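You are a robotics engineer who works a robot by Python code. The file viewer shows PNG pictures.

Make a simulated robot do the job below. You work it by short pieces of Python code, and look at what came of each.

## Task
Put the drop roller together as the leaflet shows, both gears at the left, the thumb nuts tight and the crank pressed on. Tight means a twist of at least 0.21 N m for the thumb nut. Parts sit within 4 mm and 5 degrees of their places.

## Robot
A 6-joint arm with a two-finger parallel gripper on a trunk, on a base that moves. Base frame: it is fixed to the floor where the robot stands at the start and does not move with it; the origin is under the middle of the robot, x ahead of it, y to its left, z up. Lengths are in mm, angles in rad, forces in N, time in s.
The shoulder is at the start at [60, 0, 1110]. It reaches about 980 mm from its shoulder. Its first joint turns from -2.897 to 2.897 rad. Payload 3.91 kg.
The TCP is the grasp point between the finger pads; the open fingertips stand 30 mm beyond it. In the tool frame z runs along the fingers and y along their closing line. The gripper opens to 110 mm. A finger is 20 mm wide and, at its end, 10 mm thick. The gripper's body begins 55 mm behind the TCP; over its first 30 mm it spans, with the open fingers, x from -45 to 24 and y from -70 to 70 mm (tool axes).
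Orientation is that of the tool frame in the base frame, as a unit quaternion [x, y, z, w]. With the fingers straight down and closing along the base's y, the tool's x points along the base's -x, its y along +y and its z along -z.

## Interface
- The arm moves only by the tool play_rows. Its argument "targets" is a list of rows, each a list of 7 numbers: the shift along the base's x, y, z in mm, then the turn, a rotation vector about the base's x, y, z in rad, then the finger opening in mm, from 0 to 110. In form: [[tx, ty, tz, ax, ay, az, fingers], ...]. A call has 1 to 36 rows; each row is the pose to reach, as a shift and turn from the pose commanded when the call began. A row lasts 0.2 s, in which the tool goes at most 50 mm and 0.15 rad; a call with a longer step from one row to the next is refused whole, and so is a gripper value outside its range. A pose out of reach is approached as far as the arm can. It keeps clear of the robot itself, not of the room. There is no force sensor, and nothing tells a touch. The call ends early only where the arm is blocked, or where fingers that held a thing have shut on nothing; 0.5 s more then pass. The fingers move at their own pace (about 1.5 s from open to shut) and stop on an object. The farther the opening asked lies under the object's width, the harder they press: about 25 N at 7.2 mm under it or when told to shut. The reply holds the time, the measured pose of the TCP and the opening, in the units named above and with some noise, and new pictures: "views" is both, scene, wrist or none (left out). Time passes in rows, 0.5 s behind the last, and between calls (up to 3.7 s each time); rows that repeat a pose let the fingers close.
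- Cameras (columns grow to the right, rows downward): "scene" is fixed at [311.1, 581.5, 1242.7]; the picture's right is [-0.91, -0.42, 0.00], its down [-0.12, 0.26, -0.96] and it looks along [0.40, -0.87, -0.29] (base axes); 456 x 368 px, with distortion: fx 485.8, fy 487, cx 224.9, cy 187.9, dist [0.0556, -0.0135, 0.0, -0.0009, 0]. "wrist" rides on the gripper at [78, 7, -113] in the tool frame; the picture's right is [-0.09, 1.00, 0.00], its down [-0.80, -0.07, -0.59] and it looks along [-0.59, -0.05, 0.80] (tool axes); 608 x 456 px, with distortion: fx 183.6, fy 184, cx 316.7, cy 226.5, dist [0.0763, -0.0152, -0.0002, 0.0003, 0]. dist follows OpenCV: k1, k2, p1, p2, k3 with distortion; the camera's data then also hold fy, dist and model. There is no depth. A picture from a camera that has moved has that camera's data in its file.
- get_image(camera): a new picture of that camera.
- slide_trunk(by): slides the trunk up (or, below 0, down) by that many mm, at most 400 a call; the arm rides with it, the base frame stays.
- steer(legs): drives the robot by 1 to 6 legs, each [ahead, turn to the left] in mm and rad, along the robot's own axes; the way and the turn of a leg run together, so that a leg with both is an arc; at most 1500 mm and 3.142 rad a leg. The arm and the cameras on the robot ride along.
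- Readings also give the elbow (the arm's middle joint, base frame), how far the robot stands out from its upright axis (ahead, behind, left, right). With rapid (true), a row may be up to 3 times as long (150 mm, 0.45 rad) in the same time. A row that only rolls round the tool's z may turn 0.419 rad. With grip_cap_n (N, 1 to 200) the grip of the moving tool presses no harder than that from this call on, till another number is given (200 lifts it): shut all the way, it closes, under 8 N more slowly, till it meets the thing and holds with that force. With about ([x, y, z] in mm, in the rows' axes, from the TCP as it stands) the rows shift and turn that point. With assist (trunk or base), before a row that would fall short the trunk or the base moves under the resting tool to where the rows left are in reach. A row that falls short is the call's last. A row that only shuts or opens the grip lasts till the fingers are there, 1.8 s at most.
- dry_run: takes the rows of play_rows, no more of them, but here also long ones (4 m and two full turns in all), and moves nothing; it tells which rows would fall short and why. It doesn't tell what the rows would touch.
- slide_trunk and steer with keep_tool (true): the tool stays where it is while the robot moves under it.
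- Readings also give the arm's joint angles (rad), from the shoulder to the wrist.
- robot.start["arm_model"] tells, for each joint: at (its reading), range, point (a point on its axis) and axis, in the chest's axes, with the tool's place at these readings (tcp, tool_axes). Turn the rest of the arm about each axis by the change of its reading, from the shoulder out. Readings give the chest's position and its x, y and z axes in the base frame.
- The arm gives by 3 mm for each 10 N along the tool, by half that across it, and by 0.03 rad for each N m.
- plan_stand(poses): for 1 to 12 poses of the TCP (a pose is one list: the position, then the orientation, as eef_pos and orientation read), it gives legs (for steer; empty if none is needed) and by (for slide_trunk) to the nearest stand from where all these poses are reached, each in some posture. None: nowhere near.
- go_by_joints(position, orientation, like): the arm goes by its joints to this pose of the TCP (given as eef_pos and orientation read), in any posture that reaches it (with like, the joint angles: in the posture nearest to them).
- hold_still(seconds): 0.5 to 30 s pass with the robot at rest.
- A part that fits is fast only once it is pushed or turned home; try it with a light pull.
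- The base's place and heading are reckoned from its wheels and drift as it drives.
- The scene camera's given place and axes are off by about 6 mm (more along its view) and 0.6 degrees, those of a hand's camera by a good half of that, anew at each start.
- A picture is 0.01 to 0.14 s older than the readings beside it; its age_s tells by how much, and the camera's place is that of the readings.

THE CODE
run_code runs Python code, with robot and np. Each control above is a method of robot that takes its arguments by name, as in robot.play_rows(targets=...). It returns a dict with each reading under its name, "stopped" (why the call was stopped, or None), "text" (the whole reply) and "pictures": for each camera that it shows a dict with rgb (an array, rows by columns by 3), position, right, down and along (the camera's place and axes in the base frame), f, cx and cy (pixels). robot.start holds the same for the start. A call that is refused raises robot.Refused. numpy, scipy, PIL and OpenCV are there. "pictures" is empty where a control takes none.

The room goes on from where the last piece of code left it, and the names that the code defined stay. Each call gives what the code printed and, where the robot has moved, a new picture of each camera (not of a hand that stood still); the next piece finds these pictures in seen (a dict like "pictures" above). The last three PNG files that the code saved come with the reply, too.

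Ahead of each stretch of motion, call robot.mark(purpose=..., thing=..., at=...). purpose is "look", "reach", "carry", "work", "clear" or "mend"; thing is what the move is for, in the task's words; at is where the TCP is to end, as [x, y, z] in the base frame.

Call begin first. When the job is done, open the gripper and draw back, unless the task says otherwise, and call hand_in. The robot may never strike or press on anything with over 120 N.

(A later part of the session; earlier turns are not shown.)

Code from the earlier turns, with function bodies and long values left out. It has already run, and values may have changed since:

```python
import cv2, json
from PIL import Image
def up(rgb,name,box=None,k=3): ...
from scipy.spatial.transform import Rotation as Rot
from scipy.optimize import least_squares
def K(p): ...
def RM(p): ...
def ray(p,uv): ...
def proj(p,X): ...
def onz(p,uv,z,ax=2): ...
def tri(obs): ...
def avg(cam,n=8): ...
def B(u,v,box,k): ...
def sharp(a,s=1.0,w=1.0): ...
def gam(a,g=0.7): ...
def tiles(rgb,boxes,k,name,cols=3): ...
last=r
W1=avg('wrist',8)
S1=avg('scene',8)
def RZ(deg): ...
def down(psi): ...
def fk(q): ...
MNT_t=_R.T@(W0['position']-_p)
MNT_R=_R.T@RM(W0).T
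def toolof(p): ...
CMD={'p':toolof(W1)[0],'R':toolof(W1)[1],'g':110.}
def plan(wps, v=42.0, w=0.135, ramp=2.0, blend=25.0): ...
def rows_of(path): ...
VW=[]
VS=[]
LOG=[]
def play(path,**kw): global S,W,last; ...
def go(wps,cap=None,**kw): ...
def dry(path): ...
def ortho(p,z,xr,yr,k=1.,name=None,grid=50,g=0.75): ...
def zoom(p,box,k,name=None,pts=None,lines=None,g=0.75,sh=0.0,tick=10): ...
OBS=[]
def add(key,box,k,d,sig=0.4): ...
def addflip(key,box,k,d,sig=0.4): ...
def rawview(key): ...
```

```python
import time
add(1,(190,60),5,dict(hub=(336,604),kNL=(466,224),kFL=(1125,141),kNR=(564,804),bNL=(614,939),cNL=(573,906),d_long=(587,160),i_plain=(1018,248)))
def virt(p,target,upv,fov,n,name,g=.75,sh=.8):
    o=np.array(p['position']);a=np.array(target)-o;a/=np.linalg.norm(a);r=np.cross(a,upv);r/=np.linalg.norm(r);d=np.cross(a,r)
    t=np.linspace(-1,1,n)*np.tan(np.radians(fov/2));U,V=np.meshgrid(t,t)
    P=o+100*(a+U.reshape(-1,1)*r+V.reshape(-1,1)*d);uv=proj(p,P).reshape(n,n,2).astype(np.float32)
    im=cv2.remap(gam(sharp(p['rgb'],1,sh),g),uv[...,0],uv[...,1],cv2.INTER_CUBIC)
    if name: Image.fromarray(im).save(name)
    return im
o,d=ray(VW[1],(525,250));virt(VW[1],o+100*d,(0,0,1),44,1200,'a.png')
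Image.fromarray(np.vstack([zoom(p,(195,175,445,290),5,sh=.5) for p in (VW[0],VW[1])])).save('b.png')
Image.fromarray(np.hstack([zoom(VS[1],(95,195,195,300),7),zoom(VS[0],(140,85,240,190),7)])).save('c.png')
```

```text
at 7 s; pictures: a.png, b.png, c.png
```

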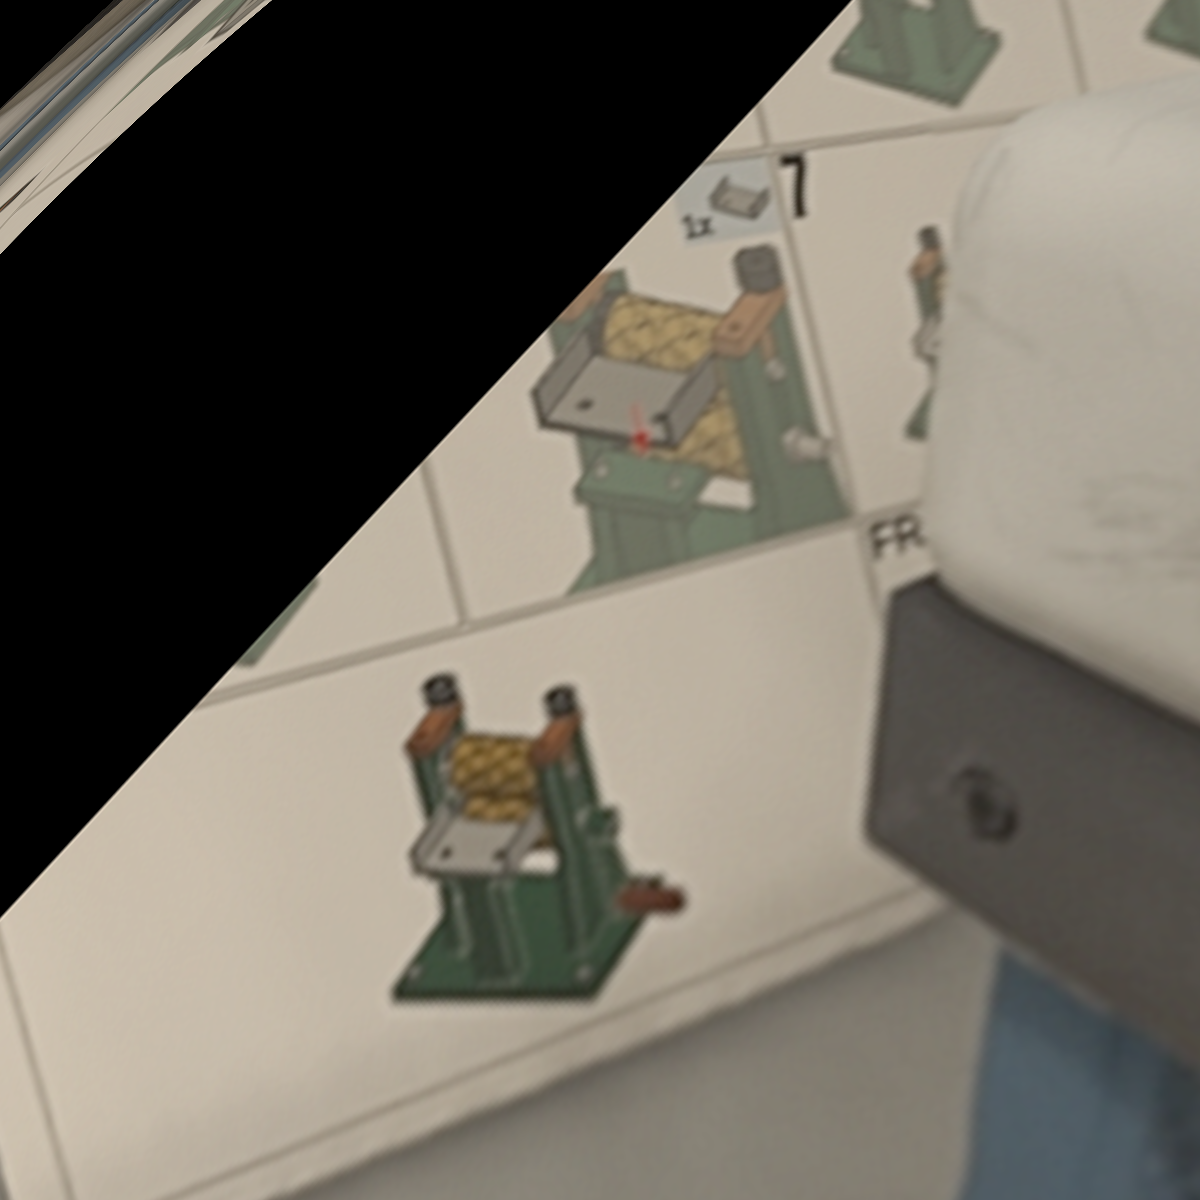

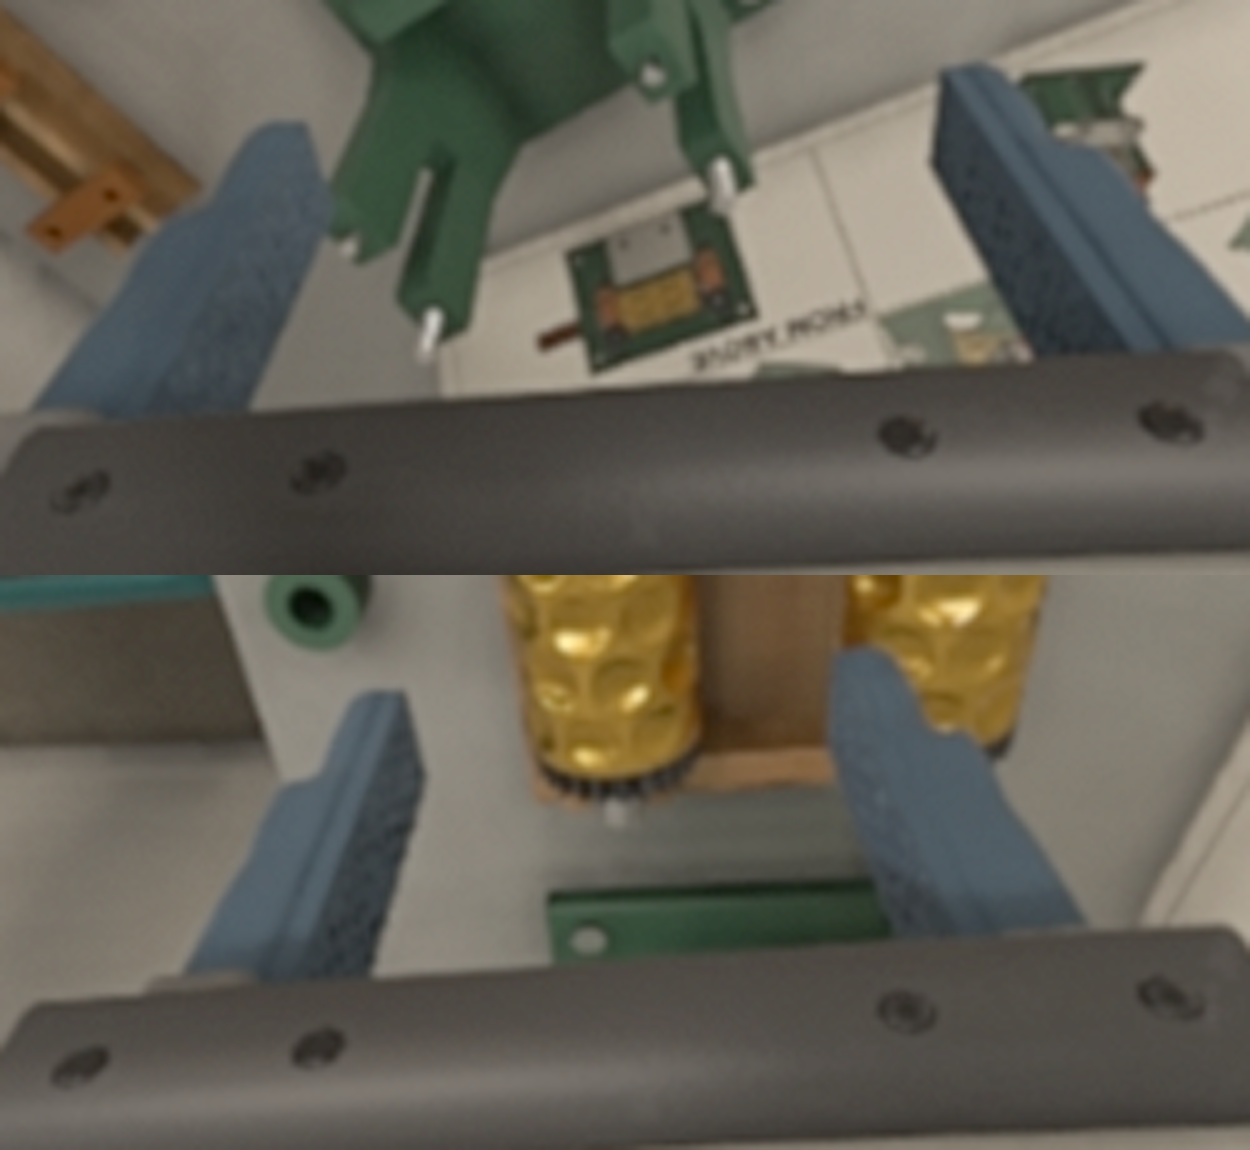

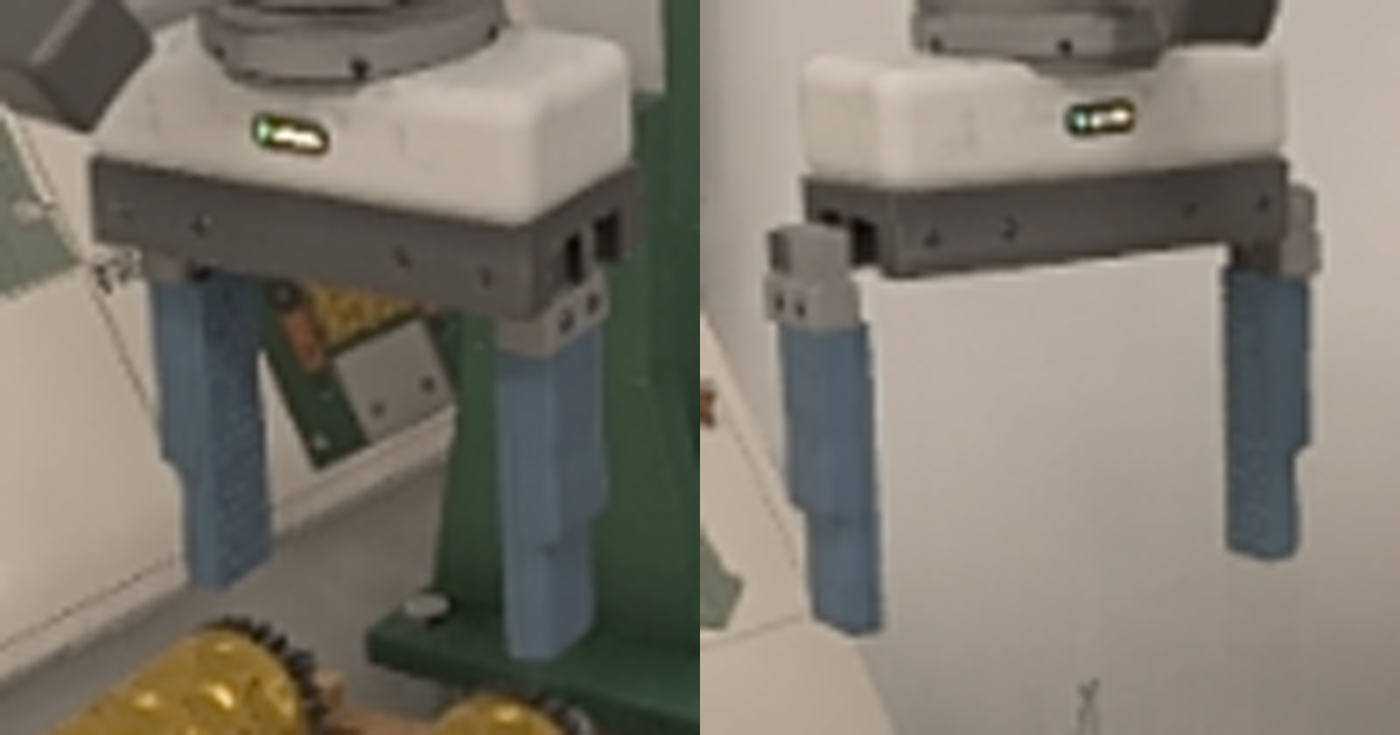

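```python
CH=np.array([129.3,-1.2,1110.3])
PAR={};PRI={}
def par(n,v,sig=None):
    PAR[n]=np.atleast_1d(np.array(v,float)).copy()
    if sig is not None: PRI[n]=(PAR[n].copy(),np.broadcast_to(np.array(sig,float),PAR[n].shape).copy())
def rv(deg): return cv2.Rodrigues(np.radians(np.array(deg,float)))[0]
TP={}
def regview(i):
    r=LOG[i][1];pf,Rf=fk(r['joint angles']);pf=pf+CH+[0,0,75-r['trunk travel left (down, up)'][1]]
    pc,Rc=toolof(VW[i]);p=.5*pf+.25*pc+.25*np.array(r['eef_pos'])
    R=Rot.concatenate([Rot.from_matrix(Rf),Rc]).mean([.65,.35]).as_matrix()
    TP[i]=(p,R);par('t%s'%i,np.zeros(6),[.35]*3+[.05]*3)
regview(0);regview(1)
_pf,_Rf=fk([0.663,-0.054,0.0,2.225,0.0,0.97,-0.663]);TP['W1']=(_pf+CH,_Rf);par('tW1',np.zeros(6),[.5]*3+[.07]*3)
par('he',np.zeros(6),[3,3,3,.35,.35,.35]);par('sc',np.zeros(6),[8,10,8,.7,.7,.7])
def tool(i,P=PAR):
    p,R=TP[i];d=P['t%s'%i];return p+d[:3],rv(d[3:])@R
RS=RM(S1).T
def cam(key,P=PAR):
    if key=='S' or isinstance(key,tuple):
        d=P['sc'];return S1['position']+d[:3],rv(d[3:])@RS,S1
    p,R=tool(key,P);d=P['he'];return p+R@(MNT_t+d[:3]),R@rv(d[3:])@MNT_R,W1
def pj(c,X):
    o,R,p=c;q=(np.atleast_2d(X)-o)@R
    x=q[:,0]/q[:,2];y=q[:,1]/q[:,2];r2=x*x+y*y;k1,k2,p1,p2,k3=p['dist'];g=1+k1*r2+k2*r2*r2
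    return np.stack([p['f']*(x*g+2*p1*x*y+p2*(r2+2*x*x))+p['cx'],p['fy']*(y*g+p1*(r2+2*y*y)+2*p2*x*y)+p['cy']],1)
def V(key):
    o,R,_=cam(key);p=dict(VS[key[1]] if isinstance(key,tuple) else rawview(key));p.update(position=o,right=R[:,0],down=R[:,1],along=R[:,2]);return p
for n in sorted({o[1] for o in OBS}):
    par('p_'+n,tri([(rawview(o[0]),o[2]) for o in OBS if o[1]==n])[0],50)
par('scr',[24,50,28,-63],5);par('led',[24,5,-85],10);par('fw',[10,30,0],[.7,.4,.4])
def gpt(n,i,P):
    if n[0]=='s': s=P['scr'];return np.array([s[0],[-s[1],-s[2],s[2],s[1]][int(n[1])],s[3]])
    if n=='led': return P['led']
    f=P['fw'];return np.array([f[0]*(1 if n[2]=='+' else -1),(VW[i]['g']/2+f[2])*(1 if n[1]=='+' else -1),f[1]])
GOBS=[]
def gadd(key,box,k,d,sig=.45):
    for n,(u,v) in d.items(): GOBS.append((key,n,np.array(B(u,v,box,k)),sig))
gadd(0,(195,175),5,{'f-+':(305,122),'f--':(333,212),'f++':(941,71),'f+-':(930,162),'s0':(80,491),'s1':(318,472),'s2':(907,437),'s3':(1170,424)})
gadd(1,(195,175),5,{'f-+':(405,115),'f--':(426,200),'f++':(836,77),'f+-':(830,168)})
gadd(0,(0,0),2,{'led':(672.5,641)})
gadd(('S',1),(95,195),7,{'s3':(126,212),'s2':(202,223),'s1':(403,258),'s0':(486,273),'led':(262,131),'f++':(219,591),'f+-':(272,552),'f-+':(508,657)})
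gadd(('S',0),(140,85),7,{'s3':(233,238),'s2':(309,228),'s1':(491,208),'s0':(565,202),'led':(379,122),'f++':(183,632),'f--':(527,548),'f-+':(578,559)})
EDG={}  # (model,key) -> (fn, idx, uv, normal, sigma)
def resid(P,names,pts=True,only=None):
    C={};out=[]
    def cc(k):
        if k not in C: C[k]=cam(k,P)
        return C[k]
    if pts:
        for k in {o[0] for o in OBS}:
            ob=[o for o in OBS if o[0]==k]
            out.append(((pj(cc(k),np.array([P['p_'+o[1]] for o in ob]))-np.array([o[2] for o in ob]))/np.array([[o[3]] for o in ob])).ravel())
        for k in {o[0] for o in GOBS}:
            ob=[o for o in GOBS if o[0]==k];i=k[1] if isinstance(k,tuple) else k;p,R=tool(i,P)
            out.append(((pj(cc(k),np.array([gpt(o[1],i,P) for o in ob])@R.T+p)-np.array([o[2] for o in ob]))/np.array([[o[3]] for o in ob])).ravel())
    for (m,k),(fn,idx,uv,nr,sg) in EDG.items():
        if only is not None and (m,k) not in only and m not in only: continue
        if len(idx): out.append(((pj(cc(k),fn(P,cc(k)[0],k)[0][idx])-uv)*nr).sum(1)/sg)
    d=np.concatenate(out) if out else np.zeros(0)
    d=np.sign(d)*np.sqrt(2*np.log1p(d*d/2))
    return np.concatenate([d]+[(P[n]-PRI[n][0])/PRI[n][1] for n in names if n in PRI])
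SD={}
def solve(names=None,pts=True,only=None,it=12):
    names=list(PAR) if names is None else names
    sz=np.cumsum([0]+[len(PAR[n]) for n in names])
    def f(x):
        P=dict(PAR);P.update({n:x[sz[i]:sz[i+1]] for i,n in enumerate(names)});return resid(P,names,pts,only)
    x0=np.concatenate([PAR[n] for n in names])
    r=least_squares(lambda d:f(x0+d),np.zeros_like(x0),x_scale='jac',max_nfev=it,method='trf',diff_step=None)
    x=x0+r.x;sd=np.sqrt(np.diag(np.linalg.pinv(r.jac.T@r.jac)))
    for i,n in enumerate(names): PAR[n]=x[sz[i]:sz[i+1]].copy();SD[n]=sd[sz[i]:sz[i+1]]
    return np.sqrt(np.mean(r.fun**2)),len(r.fun)
print(solve(it=60))
for n in PAR: print(n,PAR[n],SD[n])
for o in OBS:
    e=pj(cam(o[0]),PAR['p_'+o[1]])[0]-o[2]
    if np.abs(e).max()>.6: print(o[:2],e)
for o in GOBS:
    i=o[0][1] if isinstance(o[0],tuple) else o[0];p,R=tool(i);print(o[:2],pj(cam(o[0]),R@gpt(o[1],i,PAR)+p)[0]-o[2])
```

```text
(np.float64(0.4586239751335455), 323)
t0 [-0.01  0.09 -0.15 -0.   -0.   -0.01] [0.3  0.31 0.32 0.05 0.05 0.05]
t1 [ 0.06 -0.08  0.12 -0.01  0.    0.01] [0.31 0.33 0.32 0.05 0.05 0.05]
tW1 [-0.08 -0.01  0.    0.01  0.01 -0.  ] [0.46 0.45 0.47 0.06 0.06 0.07]
he [ 4.57 -1.26 -3.62  0.16 -0.14  0.23] [0.48 0.19 0.67 0.07 0.11 0.1 ]
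sc [-4.13 -9.86  5.01 -0.17 -0.56  0.38] [1.81 1.81 2.64 0.14 0.14 0.12]
p_bFL [ 788.26 -134.78  815.57] [0.9  0.94 1.37]
p_bNL [ 683.46 -129.76  814.62] [0.57 0.66 1.04]
p_bNR [ 676.46 -275.2   814.17] [1.17 1.4  1.5 ]
p_cFL [ 802.8  -125.77  807.9 ] [0.93 0.91 1.41]
p_cNL [ 669.91 -118.63  808.92] [0.63 0.71 1.07]
p_cNR [ 662.22 -285.56  808.97] [0.86 1.06 1.45]
p_capAL [ 700.1  -419.26  833.02] [1.17 2.59 2.22]
p_capAR [ 698.39 -455.89  834.7 ] [1.23 2.95 2.36]
p_capBL [ 635.37 -415.55  834.97] [0.98 2.24 1.95]
p_capBR [ 634.34 -455.79  833.88] [1.03 2.57 2.07]
p_d_long [702.97  79.82 834.26] [0.49 0.58 1.  ]
p_hub [626.7   -3.27 818.97] [0.55 0.57 0.97]
p_i_plain [781.61  57.94 834.62] [0.54 0.55 0.96]
p_kFL [808.94  69.63 805.91] [0.62 0.59 1.06]
p_kFR [ 702.86  -93.7  1047.7 ] [19.73  2.75 45.86]
p_kNL [674.67  70.87 806.32] [0.52 0.59 0.91]
p_kNR [672.81 -78.64 805.83] [0.53 0.59 0.99]
p_nut1 [ 621.54 -186.45  814.58] [0.68 0.74 1.18]
p_nut2 [ 617.23 -359.41  815.06] [0.88 1.25 1.46]
p_pinL [ 733.04 -153.09  971.39] [0.68 0.69 1.09]
p_pinR [ 728.12 -255.85  971.83] [0.89 1.33 1.4 ]
p_studL [ 770.49 -155.23  982.86] [0.83 0.75 1.11]
p_studLb [ 769.34 -154.02  965.59] [0.92 0.8  1.17]
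p_studR [ 763.65 -254.99  984.82] [1.09 1.42 1.44]
p_studRb [ 764.6  -256.76  965.58] [1.08 1.42 1.47]
p_tpL [ 682.6  -180.24  915.76] [0.61 0.67 1.06]
p_tpR [ 680.43 -224.59  915.73] [0.65 0.77 1.1 ]
scr [ 22.68  45.42  24.98 -63.18] [0.41 0.29 0.19 0.64]
led [ 24.28   6.46 -86.97] [0.87 0.18 0.75]
fw [ 9.21 30.11  0.71] [0.18 0.39 0.2 ]
(0, 'cNL') [0.04 0.67]
(0, 'd_long') [-1.37  0.08]
('W1', 'bFL') [-1.2   0.07]
('W1', 'cNL') [ 0.28 -0.73]
('W1', 'hub') [-0.2   1.08]
(0, 'f-+') [-0.14 -0.13]
(0, 'f--') [ 0.02 -0.77]
(0, 'f++') [ 0.26 -0.64]
(0, 'f+-') [-0.17 -0.07]
(0, 's0') [ 0.02 -0.06]
(0, 's1') [-0.09  0.24]
(0, 's2') [ 0.05 -0.03]
(0, 's3') [ 0.04 -0.02]
(1, 'f-+') [ 0.   -0.27]
(1, 'f--') [0.26 0.22]
(1, 'f++') [-0.36  0.13]
(1, 'f+-') [-0.31  0.36]
(0, 'led') [ 0.04 -0.04]
(('S', 1), 's3') [-0.19 -0.2 ]
(('S', 1), 's2') [0.13 0.19]
(('S', 1), 's1') [-0.21  0.17]
(('S', 1), 's0') [0.02 0.15]
(('S', 1), 'led') [0.18 0.1 ]
(('S', 1), 'f++') [ 0.53 -0.4 ]
(('S', 1), 'f+-') [-0.    0.28]
(('S', 1), 'f-+') [ 0.15 -0.48]
(('S', 0), 's3') [-0.02 -0.21]
(('S', 0), 's2') [0.18 0.07]
(('S', 0), 's1') [-0.11  0.25]
(('S', 0), 's0') [-0.66  0.06]
(('S', 0), 'led') [ 0.02 -0.38]
(('S', 0), 'f++') [ 0.05 -0.75]
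(('S', 0), 'f--') [ 0.05 -0.28]
(('S', 0), 'f-+') [-1.5   0.08]
at 7 s; pictures: none, as the robot has not moved
```

```python
from scipy.ndimage import map_coordinates
OBS[:]=[o for o in OBS if o[1]!='kFR' and o[:2] not in [(0,'d_long'),('W1','bFL'),('W1','hub')]];PAR.pop('p_kFR')
GOBS[:]=[o for o in GOBS if o[:2]!=(('S',0),'f-+')]
class Shape:
    def __init__(s,p,R,o): s.p=np.array(p,float);s.R=R;s.o=R.T@(o-s.p);s.X=[];s.T=[];s.sol=[]
    def seg(s,a,b,n=5,m=.15):
        a=np.array(a,float);d=np.array(b,float)-a;t=np.linspace(m,1-m,n)[:,None] if n>1 else np.array([[.5]])
        s.X.append(a+t*d);s.T.append(np.repeat([d/np.linalg.norm(d)],n,0))
    def rect(s,x0,x1,y0,y1,z,nx=3,ny=3,m=.2):
        for y in(y0,y1): s.seg((x0,y,z),(x1,y,z),nx,m)
        for x in(x0,x1): s.seg((x,y0,z),(x,y1,z),ny,m)
    def box(s,x0,x1,y0,y1,z0,z1): s.sol.append(('b',np.minimum([x0,y0,z0],[x1,y1,z1]),np.maximum([x0,y0,z0],[x1,y1,z1])))
    def cyl(s,a,b,r,n=4,m=.15):
        a=np.array(a,float);b=np.array(b,float);s.sol.append(('c',a,b,r))
        if not n: return
        ax=(b-a)/np.linalg.norm(b-a);w=s.o-a;w=w-ax*(w@ax);D=np.linalg.norm(w);w/=D;c=min(r/D,.999)
        q=np.array([ax[1]*w[2]-ax[2]*w[1],ax[2]*w[0]-ax[0]*w[2],ax[0]*w[1]-ax[1]*w[0]])
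        for sg in(-1,1):
            e=r*(c*w+sg*np.sqrt(1-c*c)*q);s.seg(a+e,b+e,n,m)
    def circ(s,c,axis,r,n=12):
        t=(np.arange(n)+.5)*2*np.pi/n;I=np.eye(3);e1=I[(axis+1)%3];e2=I[(axis+2)%3]
        s.X.append(np.array(c,float)+r*(np.cos(t)[:,None]*e1+np.sin(t)[:,None]*e2));s.T.append(-np.sin(t)[:,None]*e1+np.cos(t)[:,None]*e2)
    def out(s): return np.vstack(s.X)@s.R.T+s.p,np.vstack(s.T)@s.R.T,s
    def inside(s,Q,e=-.25):
        q=(Q-s.p)@s.R;m=np.zeros(len(q),bool)
        for b in s.sol:
            if b[0]=='b': m|=((q>b[1]-e)&(q<b[2]+e)).all(1)
            else:
                L=np.linalg.norm(b[2]-b[1]);ax=(b[2]-b[1])/L;w=q-b[1];t=w@ax
                m|=(t>-e)&(t<L+e)&((w*w).sum(1)-t*t<(b[3]+e)**2)
        return m
def gripshape(i):
    p,R=tool(i);s=Shape(p,R,p);g=(110 if i=='W1' else VW[i]['g'])/2
    s.box(-24,24,-62,62,-105,-55);s.box(-45,-24,-25,25,-100,-60);s.cyl((0,0,-105),(0,0,-260),40,0)
    for k in(-1,1): s.box(-10,10,k*g,k*(g+10),-10,30);s.box(-11,11,k*g,k*(g+16),-55,-3)
    return s
OCC=[]
def visible(X,key,shapes):
    o=cam(key)[0];d=o-X;L=np.linalg.norm(d,axis=1)[:,None];d=d/L
    ts=np.r_[np.arange(.8,30,.8),np.arange(30,330,2.)];ok=ts[None,:]<L-25
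    Q=(X[:,None]+ts[None,:,None]*d[:,None]).reshape(-1,3);m=np.zeros(len(Q),bool)
    for j,s in enumerate(shapes): m|=s.inside(Q,-.25 if j==0 else 0.3)
    if key!='S': m|=gripshape(key[1] if isinstance(key,tuple) else key).inside(Q,1.2)
    return ~(m.reshape(len(X),-1)&ok).any(1)
def measure(m,fn,key,rng=2.,thr=5.,sg=.4,occ=(),sel=None):
    c=cam(key);X,T,s=fn(PAR,c[0],key);uv=pj(c,X);t=pj(c,X+.1*T)-uv;t/=np.linalg.norm(t,axis=1)[:,None]+1e-12;nr=np.stack([-t[:,1],t[:,0]],1)
    im=V(key)['rgb'].astype(float);h,w=im.shape[:2];q=(X-c[0])@c[1]
    ok=visible(X,key,[s]+[f(PAR,c[0],key)[2] for f in occ])&(uv[:,0]>3)&(uv[:,0]<w-4)&(uv[:,1]>3)&(uv[:,1]<h-4)&(np.hypot(q[:,0],q[:,1])<1.9*q[:,2])
    if sel is not None: ok&=sel((X-s.p)@s.R,uv)
    ss=np.arange(-rng-.5,rng+.51,.1);pp=uv[:,None]+ss[None,:,None]*nr[:,None]
    pr=np.stack([map_coordinates(im[...,k],[pp[...,1],pp[...,0]],order=3,mode='nearest') for k in range(3)],-1)
    d=pr[:,10:]-pr[:,:-10];lum=d.mean(-1);ch=d-lum[...,None];gr=np.sqrt(lum**2+4*(ch**2).mean(-1));s2=ss[5:-5]
    idx=[];U=[]
    for i in np.where(ok)[0]:
        g=gr[i];pk=[j for j in range(1,len(g)-1) if g[j]>=g[j-1] and g[j]>g[j+1] and g[j]>thr]
        if not pk: continue
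        j=max(pk,key=lambda j:g[j]*np.exp(-.5*(s2[j]/(.7*rng))**2));idx.append(i);U.append(uv[i]+s2[j]*nr[i])
    idx=np.array(idx,int);EDG[(m,key)]=(fn,idx,np.array(U).reshape(-1,2),nr[idx],sg);return len(idx)
def show(key,fns,box=None,k=None,name=None,pad=8,meas=True,size=900,sh=.5,g=.7,occl=True):
    c=cam(key);outs=[f(PAR,c[0],key) for f in fns];U=[]
    for X,T,s in outs:
        ok=visible(X,key,[s]+[o[2] for o in outs if o[2] is not s]) if occl else np.ones(len(X),bool);U.append((pj(c,X[ok]-.7*T[ok]),pj(c,X[ok]+.7*T[ok])))
    v=V(key);h,w=v['rgb'].shape[:2]
    if box is None:
        a=np.vstack([u[0] for u in U]);box=(int(max(0,a[:,0].min()-pad)),int(max(0,a[:,1].min()-pad)),int(min(w,a[:,0].max()+pad)),int(min(h,a[:,1].max()+pad)))
    if k is None: k=max(1,size//max(box[2]-box[0],box[3]-box[1]))
    o=zoom(v,box,k,sh=sh if not(key=='S' or isinstance(key,tuple)) else 0,g=g);f=lambda uv:(int(round(((uv[0]-box[0]+.5)*k-.5)*16)),int(round(((uv[1]-box[1]+.5)*k-.5)*16)))
    for a,b in U:
        for p,q in zip(a,b): cv2.line(o,f(p),f(q),(255,0,255),1,cv2.LINE_AA,4)
    if meas:
        for (m,kk),e in EDG.items():
            if kk==key and e[0] in fns:
                for p in e[2]: cv2.circle(o,f(p),20,(0,255,255),-1,cv2.LINE_AA,4)
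    cv2.putText(o,'%s %s k%d'%(key,box[:2],k),(3,14),0,.5,(255,255,0))
    if name: Image.fromarray(o).save(name)
    return o
def hs(ims,name):
    h=max(i.shape[0] for i in ims);Image.fromarray(np.hstack([np.pad(i,((0,h-i.shape[0]),(0,4),(0,0))) for i in ims])).save(name)
par('F',[748.8,-205.1,965.5,-2.7],[3,3,3,2]);par('Fc',[43.4,59.4,6.5,29,79],3);par('Fb',[-83,50,83.5,-156.5],3);par('Fp',[-85,-48,34,-59],4);par('Fs',[18.3,2.8,20,7,-67.3,22.2],1)
def frame(P,o,key=None):
    s=Shape(P['F'][:3],rv([0,0,P['F'][3]]),o);vi,vo,sw,pw,sd=P['Fc'];u0,u1,bv,bz=P['Fb'];su,sr,shh,ph,tu,tv=P['Fs']
    for k in(-1,1):
        for j in(-1,1):
            s.box(j*sw,j*pw,k*vi,k*vo,-sd,0)
            for u in(sw,pw):
                for v in(vi,vo): s.seg((j*u,k*v,-sd),(j*u,k*v,-5),7,.08)
            for v in(vi,vo): s.seg((j*(sw+3),k*v,0),(j*pw,k*v,0),3,.25)
            s.seg((j*pw,k*vi,0),(j*pw,k*vo,0),3,.25)
        s.box(-pw,pw,k*vi,k*vo,bz,-sd);s.box(-pw-8,pw+8,k*vi,k*vo,bz,-sd-40)
        for v in(vi,vo): s.seg((-sw,k*v,-sd),(sw,k*v,-sd),3,.25)
        s.cyl((su,k*(vi+vo)/2,0),(su,k*(vi+vo)/2,shh),sr,3,.3);s.cyl((-su,k*(vi+vo)/2,0),(-su,k*(vi+vo)/2,ph),sr,0)
    s.rect(u0,u1,-bv,bv,bz,10,12,.06);s.box(u0,u1,-bv,bv,bz-10,bz)
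    a,b,c,z=P['Fp'];s.rect(a,b,-c,c,z,4,6);s.box(a,b,-c,c,z-6,z);s.box(a+8,b-8,-20,20,bz,z)
    return s.out()
# roller: local +y is the long-shaft (plain) end; origin mid between gear's outer face and body's end
par('Rd',[22,41.5,6,8.5,60.5,64.5,84,62,23],[2,2,1,1,2,2,2,2,2])
def roller_shape(P,p,R,o,long):
    s=Shape(p,R,o);r,hl,rs,rc,c0,c1,le,se,rg=P['Rd']
    s.cyl((0,-hl+9,0),(0,hl,0),r,12,.05);s.circ((0,hl,0),1,r,28);s.cyl((0,-hl,0),(0,-hl+8,0),rg,0)
    s.cyl((0,-se,0),(0,-hl,0),rs,3,.2);s.circ((0,-se,0),1,rs-.7,10)
    if long:
        s.cyl((0,hl,0),(0,c0,0),rs,3,.25);s.cyl((0,c0,0),(0,c1,0),rc,1);s.circ((0,c0,0),1,rc,12);s.circ((0,c1,0),1,rc,12);s.cyl((0,c1,0),(0,le,0),rs,4,.2);s.circ((0,le,0),1,rs-1,10)
    else: s.cyl((0,hl,0),(0,se,0),rs,4,.2);s.circ((0,se,0),1,rs-.7,10)
    return s.out()
par('D0',[703,-4,834,0,0,-.7],[3,3,3,.2,.01,2]);par('I0',[781,-4,834,0,0,-.7],[3,3,3,.2,.01,2])
def D0(P,o,key=None): return roller_shape(P,P['D0'][:3],rv(P['D0'][3:]),o,True)
def I0(P,o,key=None): return roller_shape(P,P['I0'][:3],rv(P['I0'][3:]),o,False)
hs([show(0,[frame]),show('S',[frame])],'a.png');hs([show(0,[D0,I0]),show(1,[D0,I0])],'b.png');show('S',[D0,I0],name='c.png')
```

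```text
at 7 s; pictures: a.png, b.png, c.png
```

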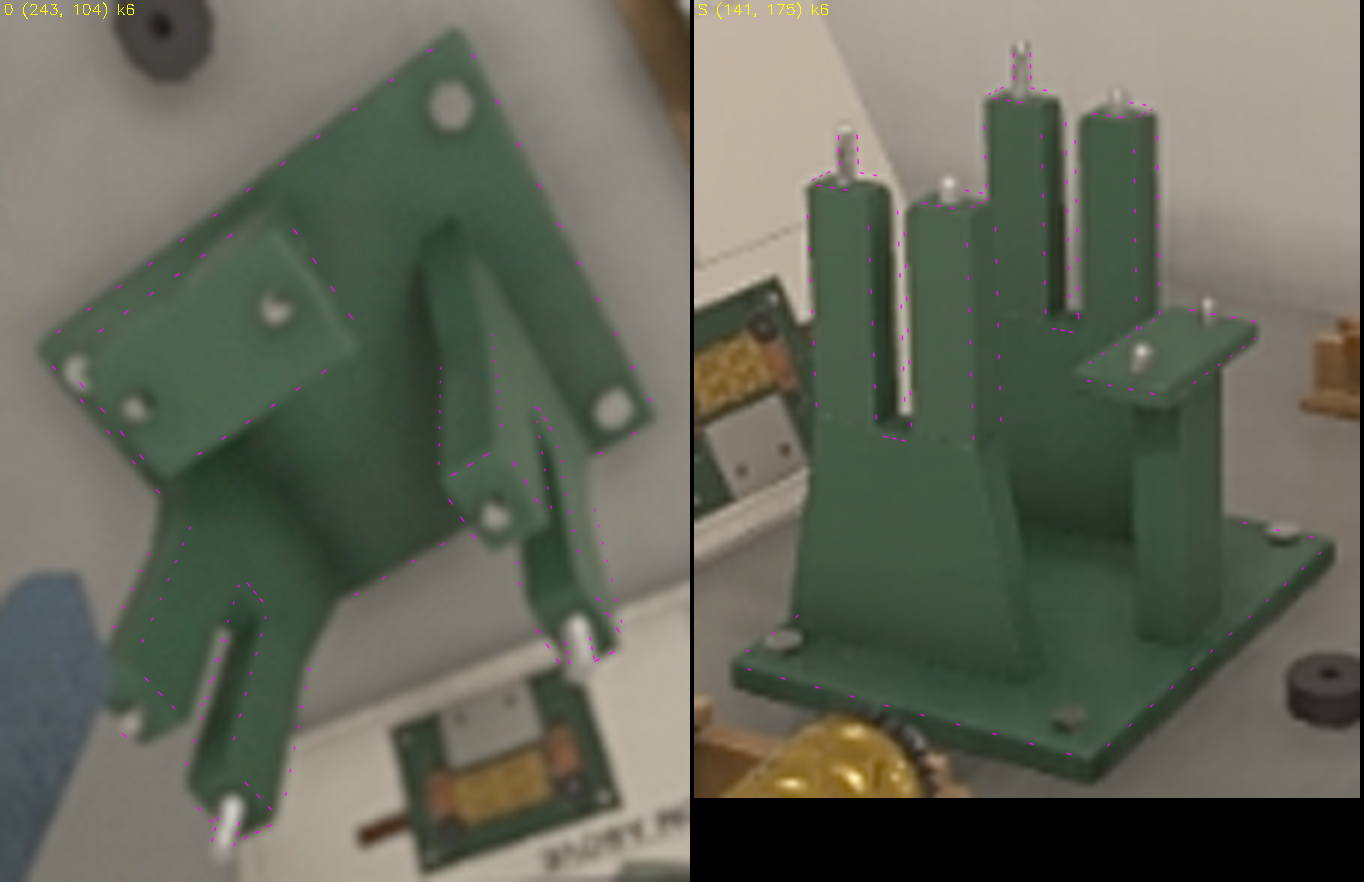

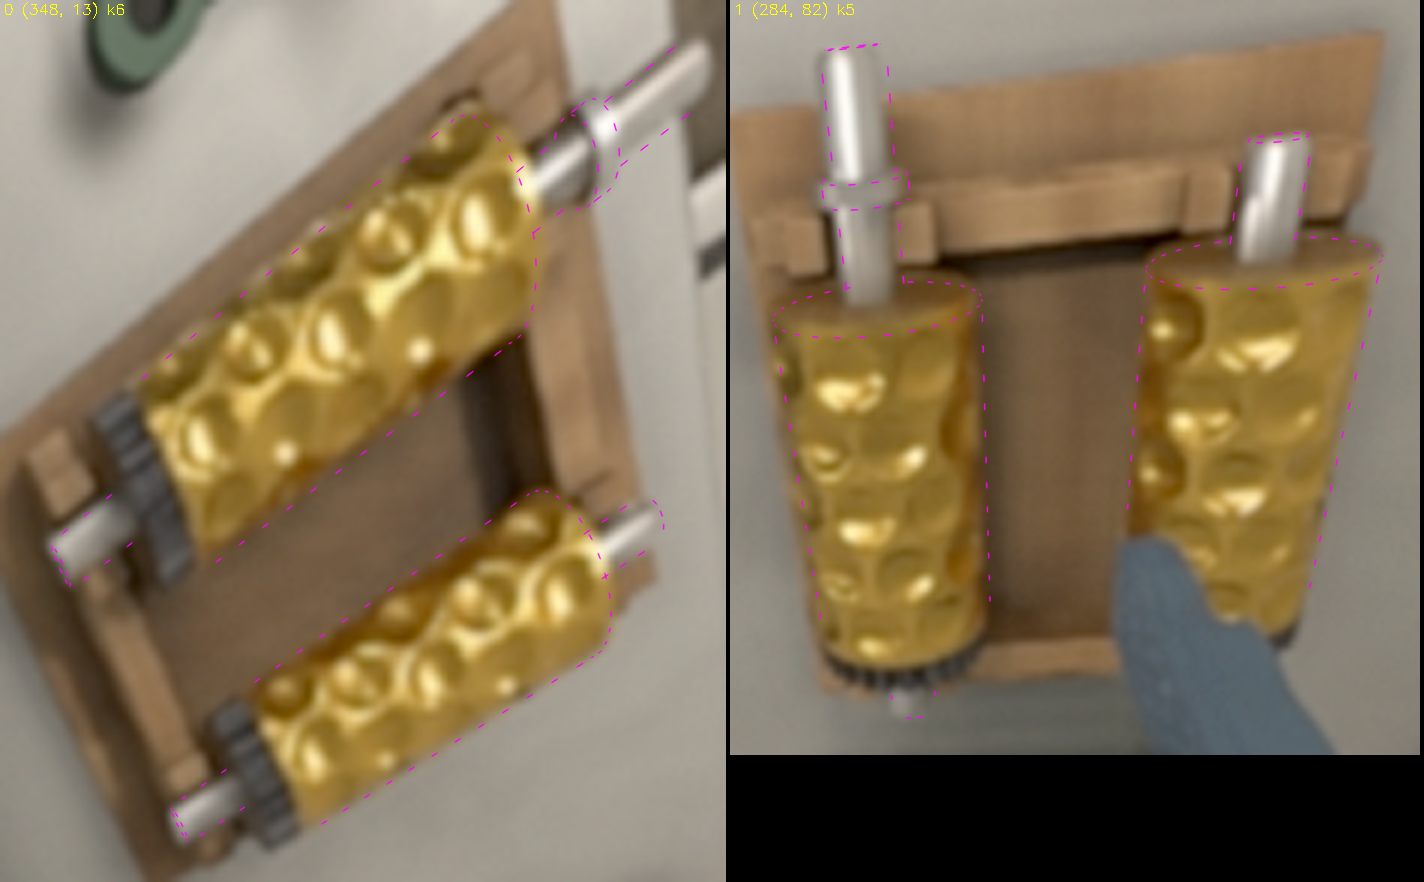

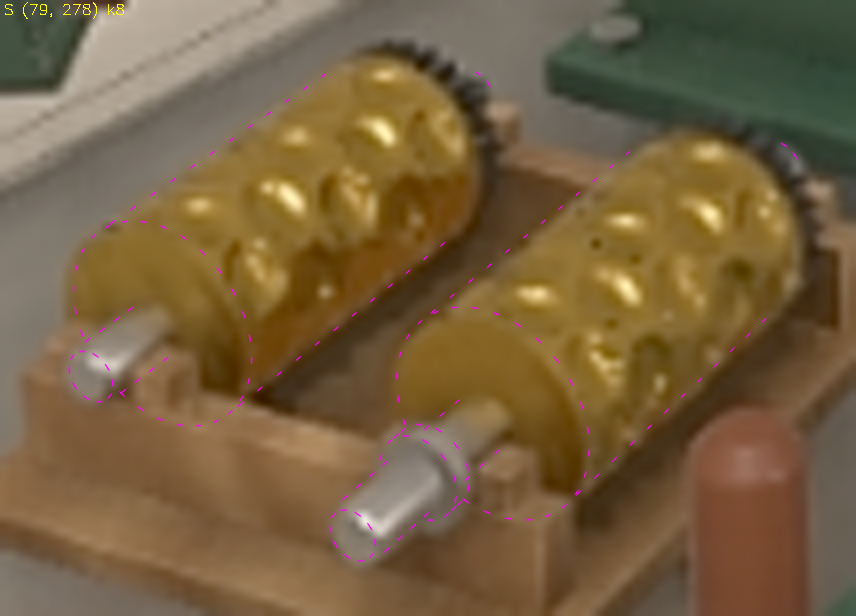

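```python
par('Rg',[8,62],2)
def roller_shape(P,p,R,o,long,gear=False):
    s=Shape(p,R,o);r,hl,rs,rc,c0,c1,le,se,rg=P['Rd'];gt,ge=P['Rg']
    s.cyl((0,-hl+gt,0),(0,hl,0),r,12,.05);s.circ((0,hl,0),1,r,28);s.cyl((0,-hl,0),(0,-hl+gt,0),r,0)
    if gear: s.circ((0,-hl,0),1,r+.5,28);s.circ((0,-hl+gt,0),1,r+.5,28)
    s.cyl((0,-ge,0),(0,-hl,0),rs,3,.2);s.circ((0,-ge,0),1,rs-.3,10)
    if long:
        s.cyl((0,hl,0),(0,c0,0),rs,3,.25);s.cyl((0,c0,0),(0,c1,0),rc,1);s.circ((0,c0,0),1,rc,12);s.circ((0,c1,0),1,rc,12);s.cyl((0,c1,0),(0,le,0),rs,4,.2);s.circ((0,le,0),1,rs-.7,10)
    else: s.cyl((0,hl,0),(0,se,0),rs,4,.2);s.circ((0,se,0),1,rs-.3,10)
    return s.out()
def D0(P,o,key=None): return roller_shape(P,P['D0'][:3],rv(P['D0'][3:]),o,True,key==0)
def I0(P,o,key=None): return roller_shape(P,P['I0'][:3],rv(P['I0'][3:]),o,False,key==0)
t0=time.time()
for rng in(2.2,1.5,1.2):
    for k in(0,'S',1,'W1'): measure('frame',frame,k,rng,thr=6,sg=.45)
    for k in(0,1,'S'):
        sel=(lambda q,uv:q[:,2]>-6) if k=='S' else None
        measure('D0',D0,k,rng,sg=.5,sel=sel);measure('I0',I0,k,rng,sg=.5,sel=sel)
    print(solve(it=6),time.time()-t0)
for n in PAR:
    if n[:2]!='p_': print(n,PAR[n],SD[n])
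hs([show(0,[frame]),show('S',[frame])],'a.png');hs([show(0,[D0,I0]),show(1,[D0,I0])],'b.png')
```

```text
(np.float64(0.886583802171962), 1197) 8.680649518966675
(np.float64(0.6926978780100431), 1174) 18.36795735359192
(np.float64(0.6143459466164186), 1167) 27.327158451080322
t0 [ 0.16  0.18 -0.22  0.   -0.01 -0.01] [0.29 0.29 0.3  0.04 0.05 0.04]
t1 [ 0.05 -0.16  0.31 -0.01 -0.    0.01] [0.3  0.31 0.29 0.05 0.05 0.04]
tW1 [-0.43 -0.01 -0.22  0.01  0.02  0.  ] [0.45 0.44 0.45 0.06 0.06 0.06]
he [ 4.9  -1.36 -3.85  0.1  -0.21  0.19] [0.44 0.17 0.64 0.06 0.09 0.09]
sc [ -3.94 -10.96   4.98  -0.17  -0.53   0.43] [1.54 1.62 1.85 0.09 0.1  0.1 ]
scr [ 22.73  45.58  25.06 -63.26] [0.4  0.27 0.18 0.62]
led [ 24.14   6.43 -87.03] [0.88 0.18 0.73]
fw [ 9.22 30.09  0.75] [0.18 0.39 0.2 ]
F [ 749.38 -205.42  964.27   -2.79] [0.4  0.41 0.66 0.13]
Fc [45.08 58.27  6.61 29.53 76.04] [0.2  0.19 0.15 0.16 0.44]
Fb [ -84.36   48.88   84.27 -154.23] [0.32 0.47 0.23 0.45]
Fp [-85.62 -47.53  32.27 -57.13] [0.54 0.38 0.28 0.4 ]
Fs [ 18.82   2.65  20.     7.   -67.3   22.2 ] [0.29 0.17 1.   1.   1.   1.  ]
Rd [21.21 43.5   5.36  9.   60.71 64.59 83.71 62.64 23.  ] [0.08 0.12 0.09 0.17 0.21 0.23 0.24 0.23 2.  ]
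D0 [702.24  -3.68 834.16  -0.08   0.    -0.67] [0.34 0.39 0.65 0.14 0.01 0.13]
I0 [781.61  -4.42 834.11   0.2   -0.    -0.71] [0.38 0.4  0.69 0.16 0.01 0.18]
Rg [ 8.61 62.29] [0.2  0.24]
at 7 s; pictures: a.png, b.png
```

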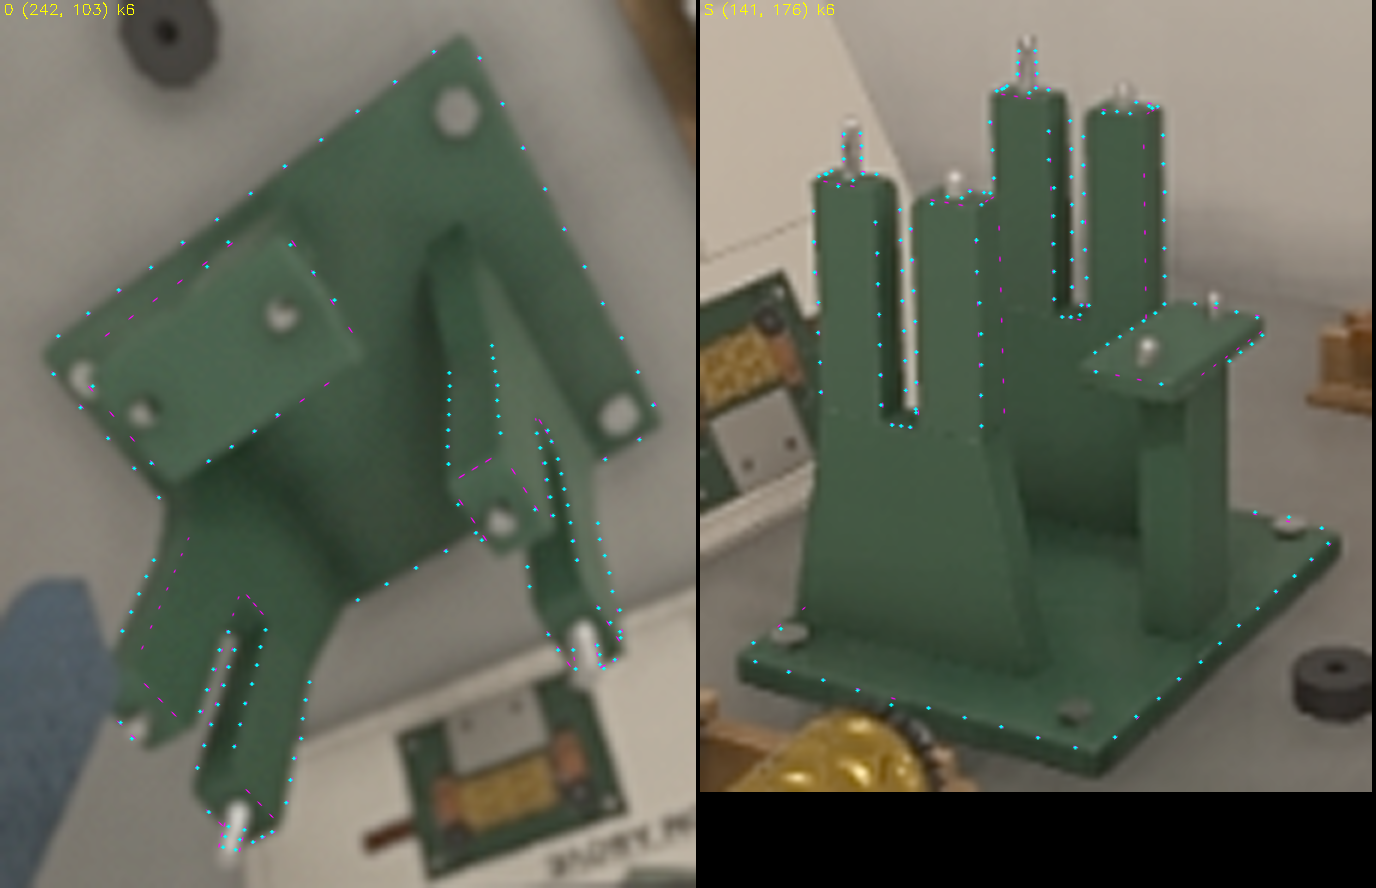

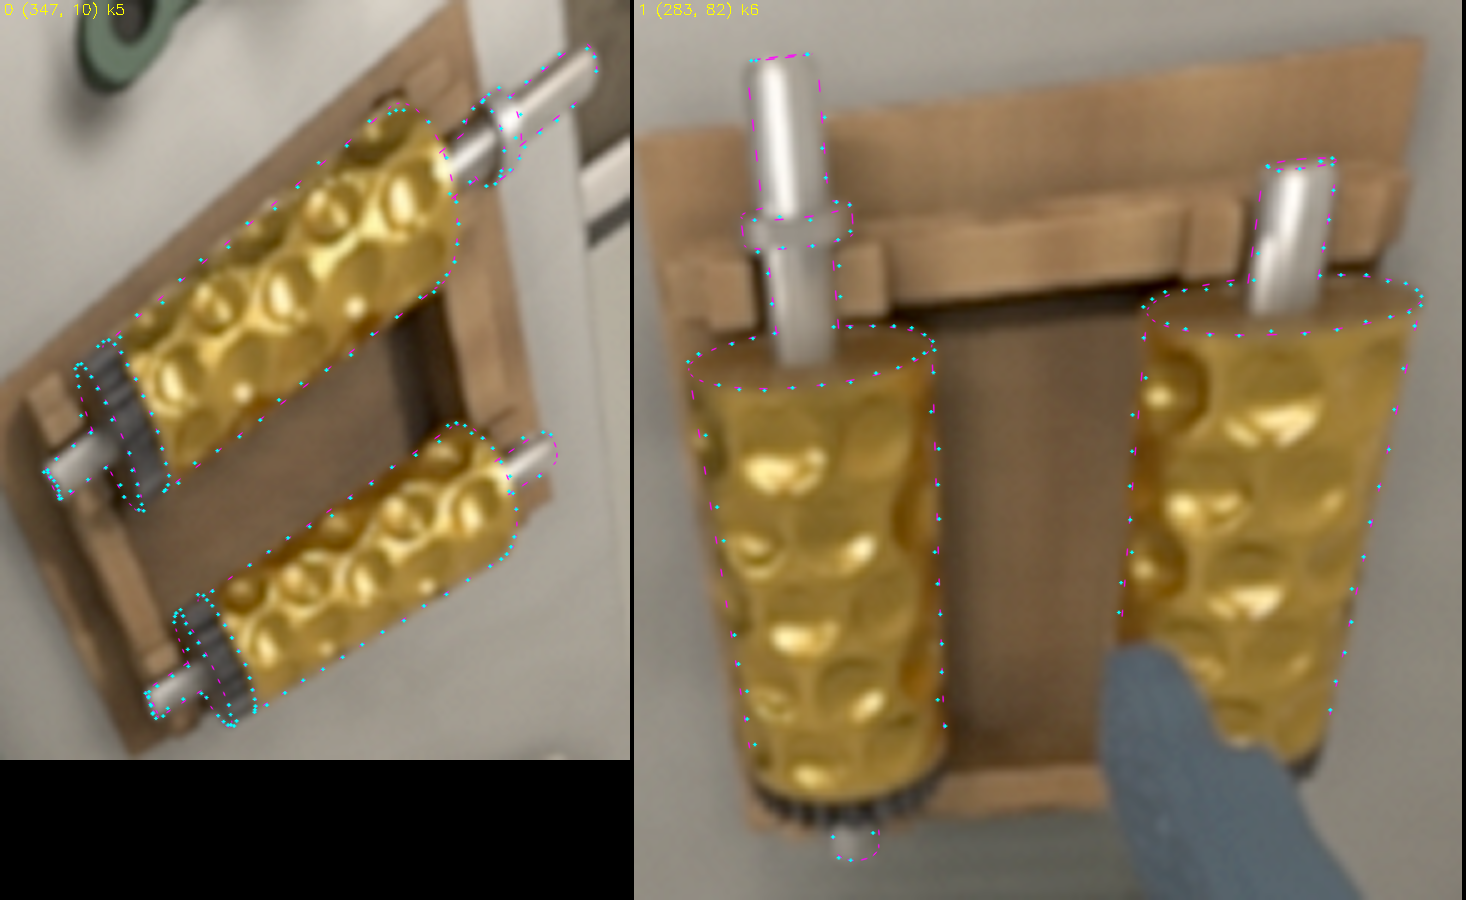

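```python
for i in (0,1):
    p,R=tool(i);print(p-LOG[i][0]['p'],(Rot.from_matrix(R)*LOG[i][0]['R'].inv()).as_rotvec(degrees=True))
def sync(idx,rot=True):
    # shift my book-keeping of the commanded pose by the measured offset (no motion)
    dp=np.mean([tool(i)[0]-LOG[i][0]['p'] for i in idx],0)
    dR=Rot.from_rotvec(np.mean([(Rot.from_matrix(tool(i)[1])*LOG[i][0]['R'].inv()).as_rotvec() for i in idx],0)*(1 if rot else 0))
    for c in [CMD]+[l[0] for l in LOG]: c['p']=c['p']+dp;c['R']=dR*c['R']
    print('sync',dp,dR.as_rotvec(degrees=True))
sync([0,1],rot=False)
_play=play
def play(path,**kw):
    global last,W,S,N
    rows=rows_of(path);assert len(rows)<=36,len(rows)
    r=robot.play_rows(targets=rows,**kw);last=r
    CMD.update(p=np.array(path[-1][0],float),R=path[-1][1],g=path[-1][2])
    W=avg('wrist',6);S=avg('scene',6);W['g']=r['opening'];VW.append(W);VS.append(S);N=len(VW)-1
    LOG.append((dict(CMD),{k:v for k,v in r.items() if k!='pictures'}));regview(N);p,R=tool(N)
    print('view',N,'rows',len(rows),'t',r['t'],'stopped',r['stopped'],'open',r['opening'],'q',r['joint angles'],'trunk',r['trunk travel left (down, up)'][1])
    print(' cmd',CMD['p'],'err',p-CMD['p'],'fk err',fk(r['joint angles'])[0]+CH+[0,0,75-r['trunk travel left (down, up)'][1]]-CMD['p'],'rot err',(Rot.from_matrix(R)*CMD['R'].inv()).as_rotvec(degrees=True))
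    if r['stopped']: print(r['text'])
    return r
def grip(path,g,n=1):
    p,R=(path[-1][:2] if path else (CMD['p'],CMD['R']));return path+[(p,R,g)]*n
tgt=PAR['D0'][:3]+[0,1.5,18]
robot.mark(purpose="reach",thing="lower roller with the long shaft",at=tgt.round(0).tolist())
play(grip(plan([(tgt,down(-90+PAR['D0'][5]),58)],v=25),0))
zoom(W,(190,30,450,260),4,'a.png',sh=.7)
```

```text
[1.27 1.76 2.19] [-0.17 -0.04  0.23]
[1.29 1.5  2.82] [-0.14  0.25 -0.03]
sync [1.28 1.63 2.51] [-0.  0.  0.]
view 2 rows 7 t 9.4 stopped None open 43.8 q [0.003, 0.784, 0.0, 1.883, 0.0, 0.476, 1.576] trunk 75.0
 cmd [702.24  -2.18 852.16] err [-1.22 -0.98 -2.09] fk err [-1.35 -0.58 -1.94] rot err [0.02 0.08 0.15]
at 9 s; pictures: scene, wrist, a.png
```

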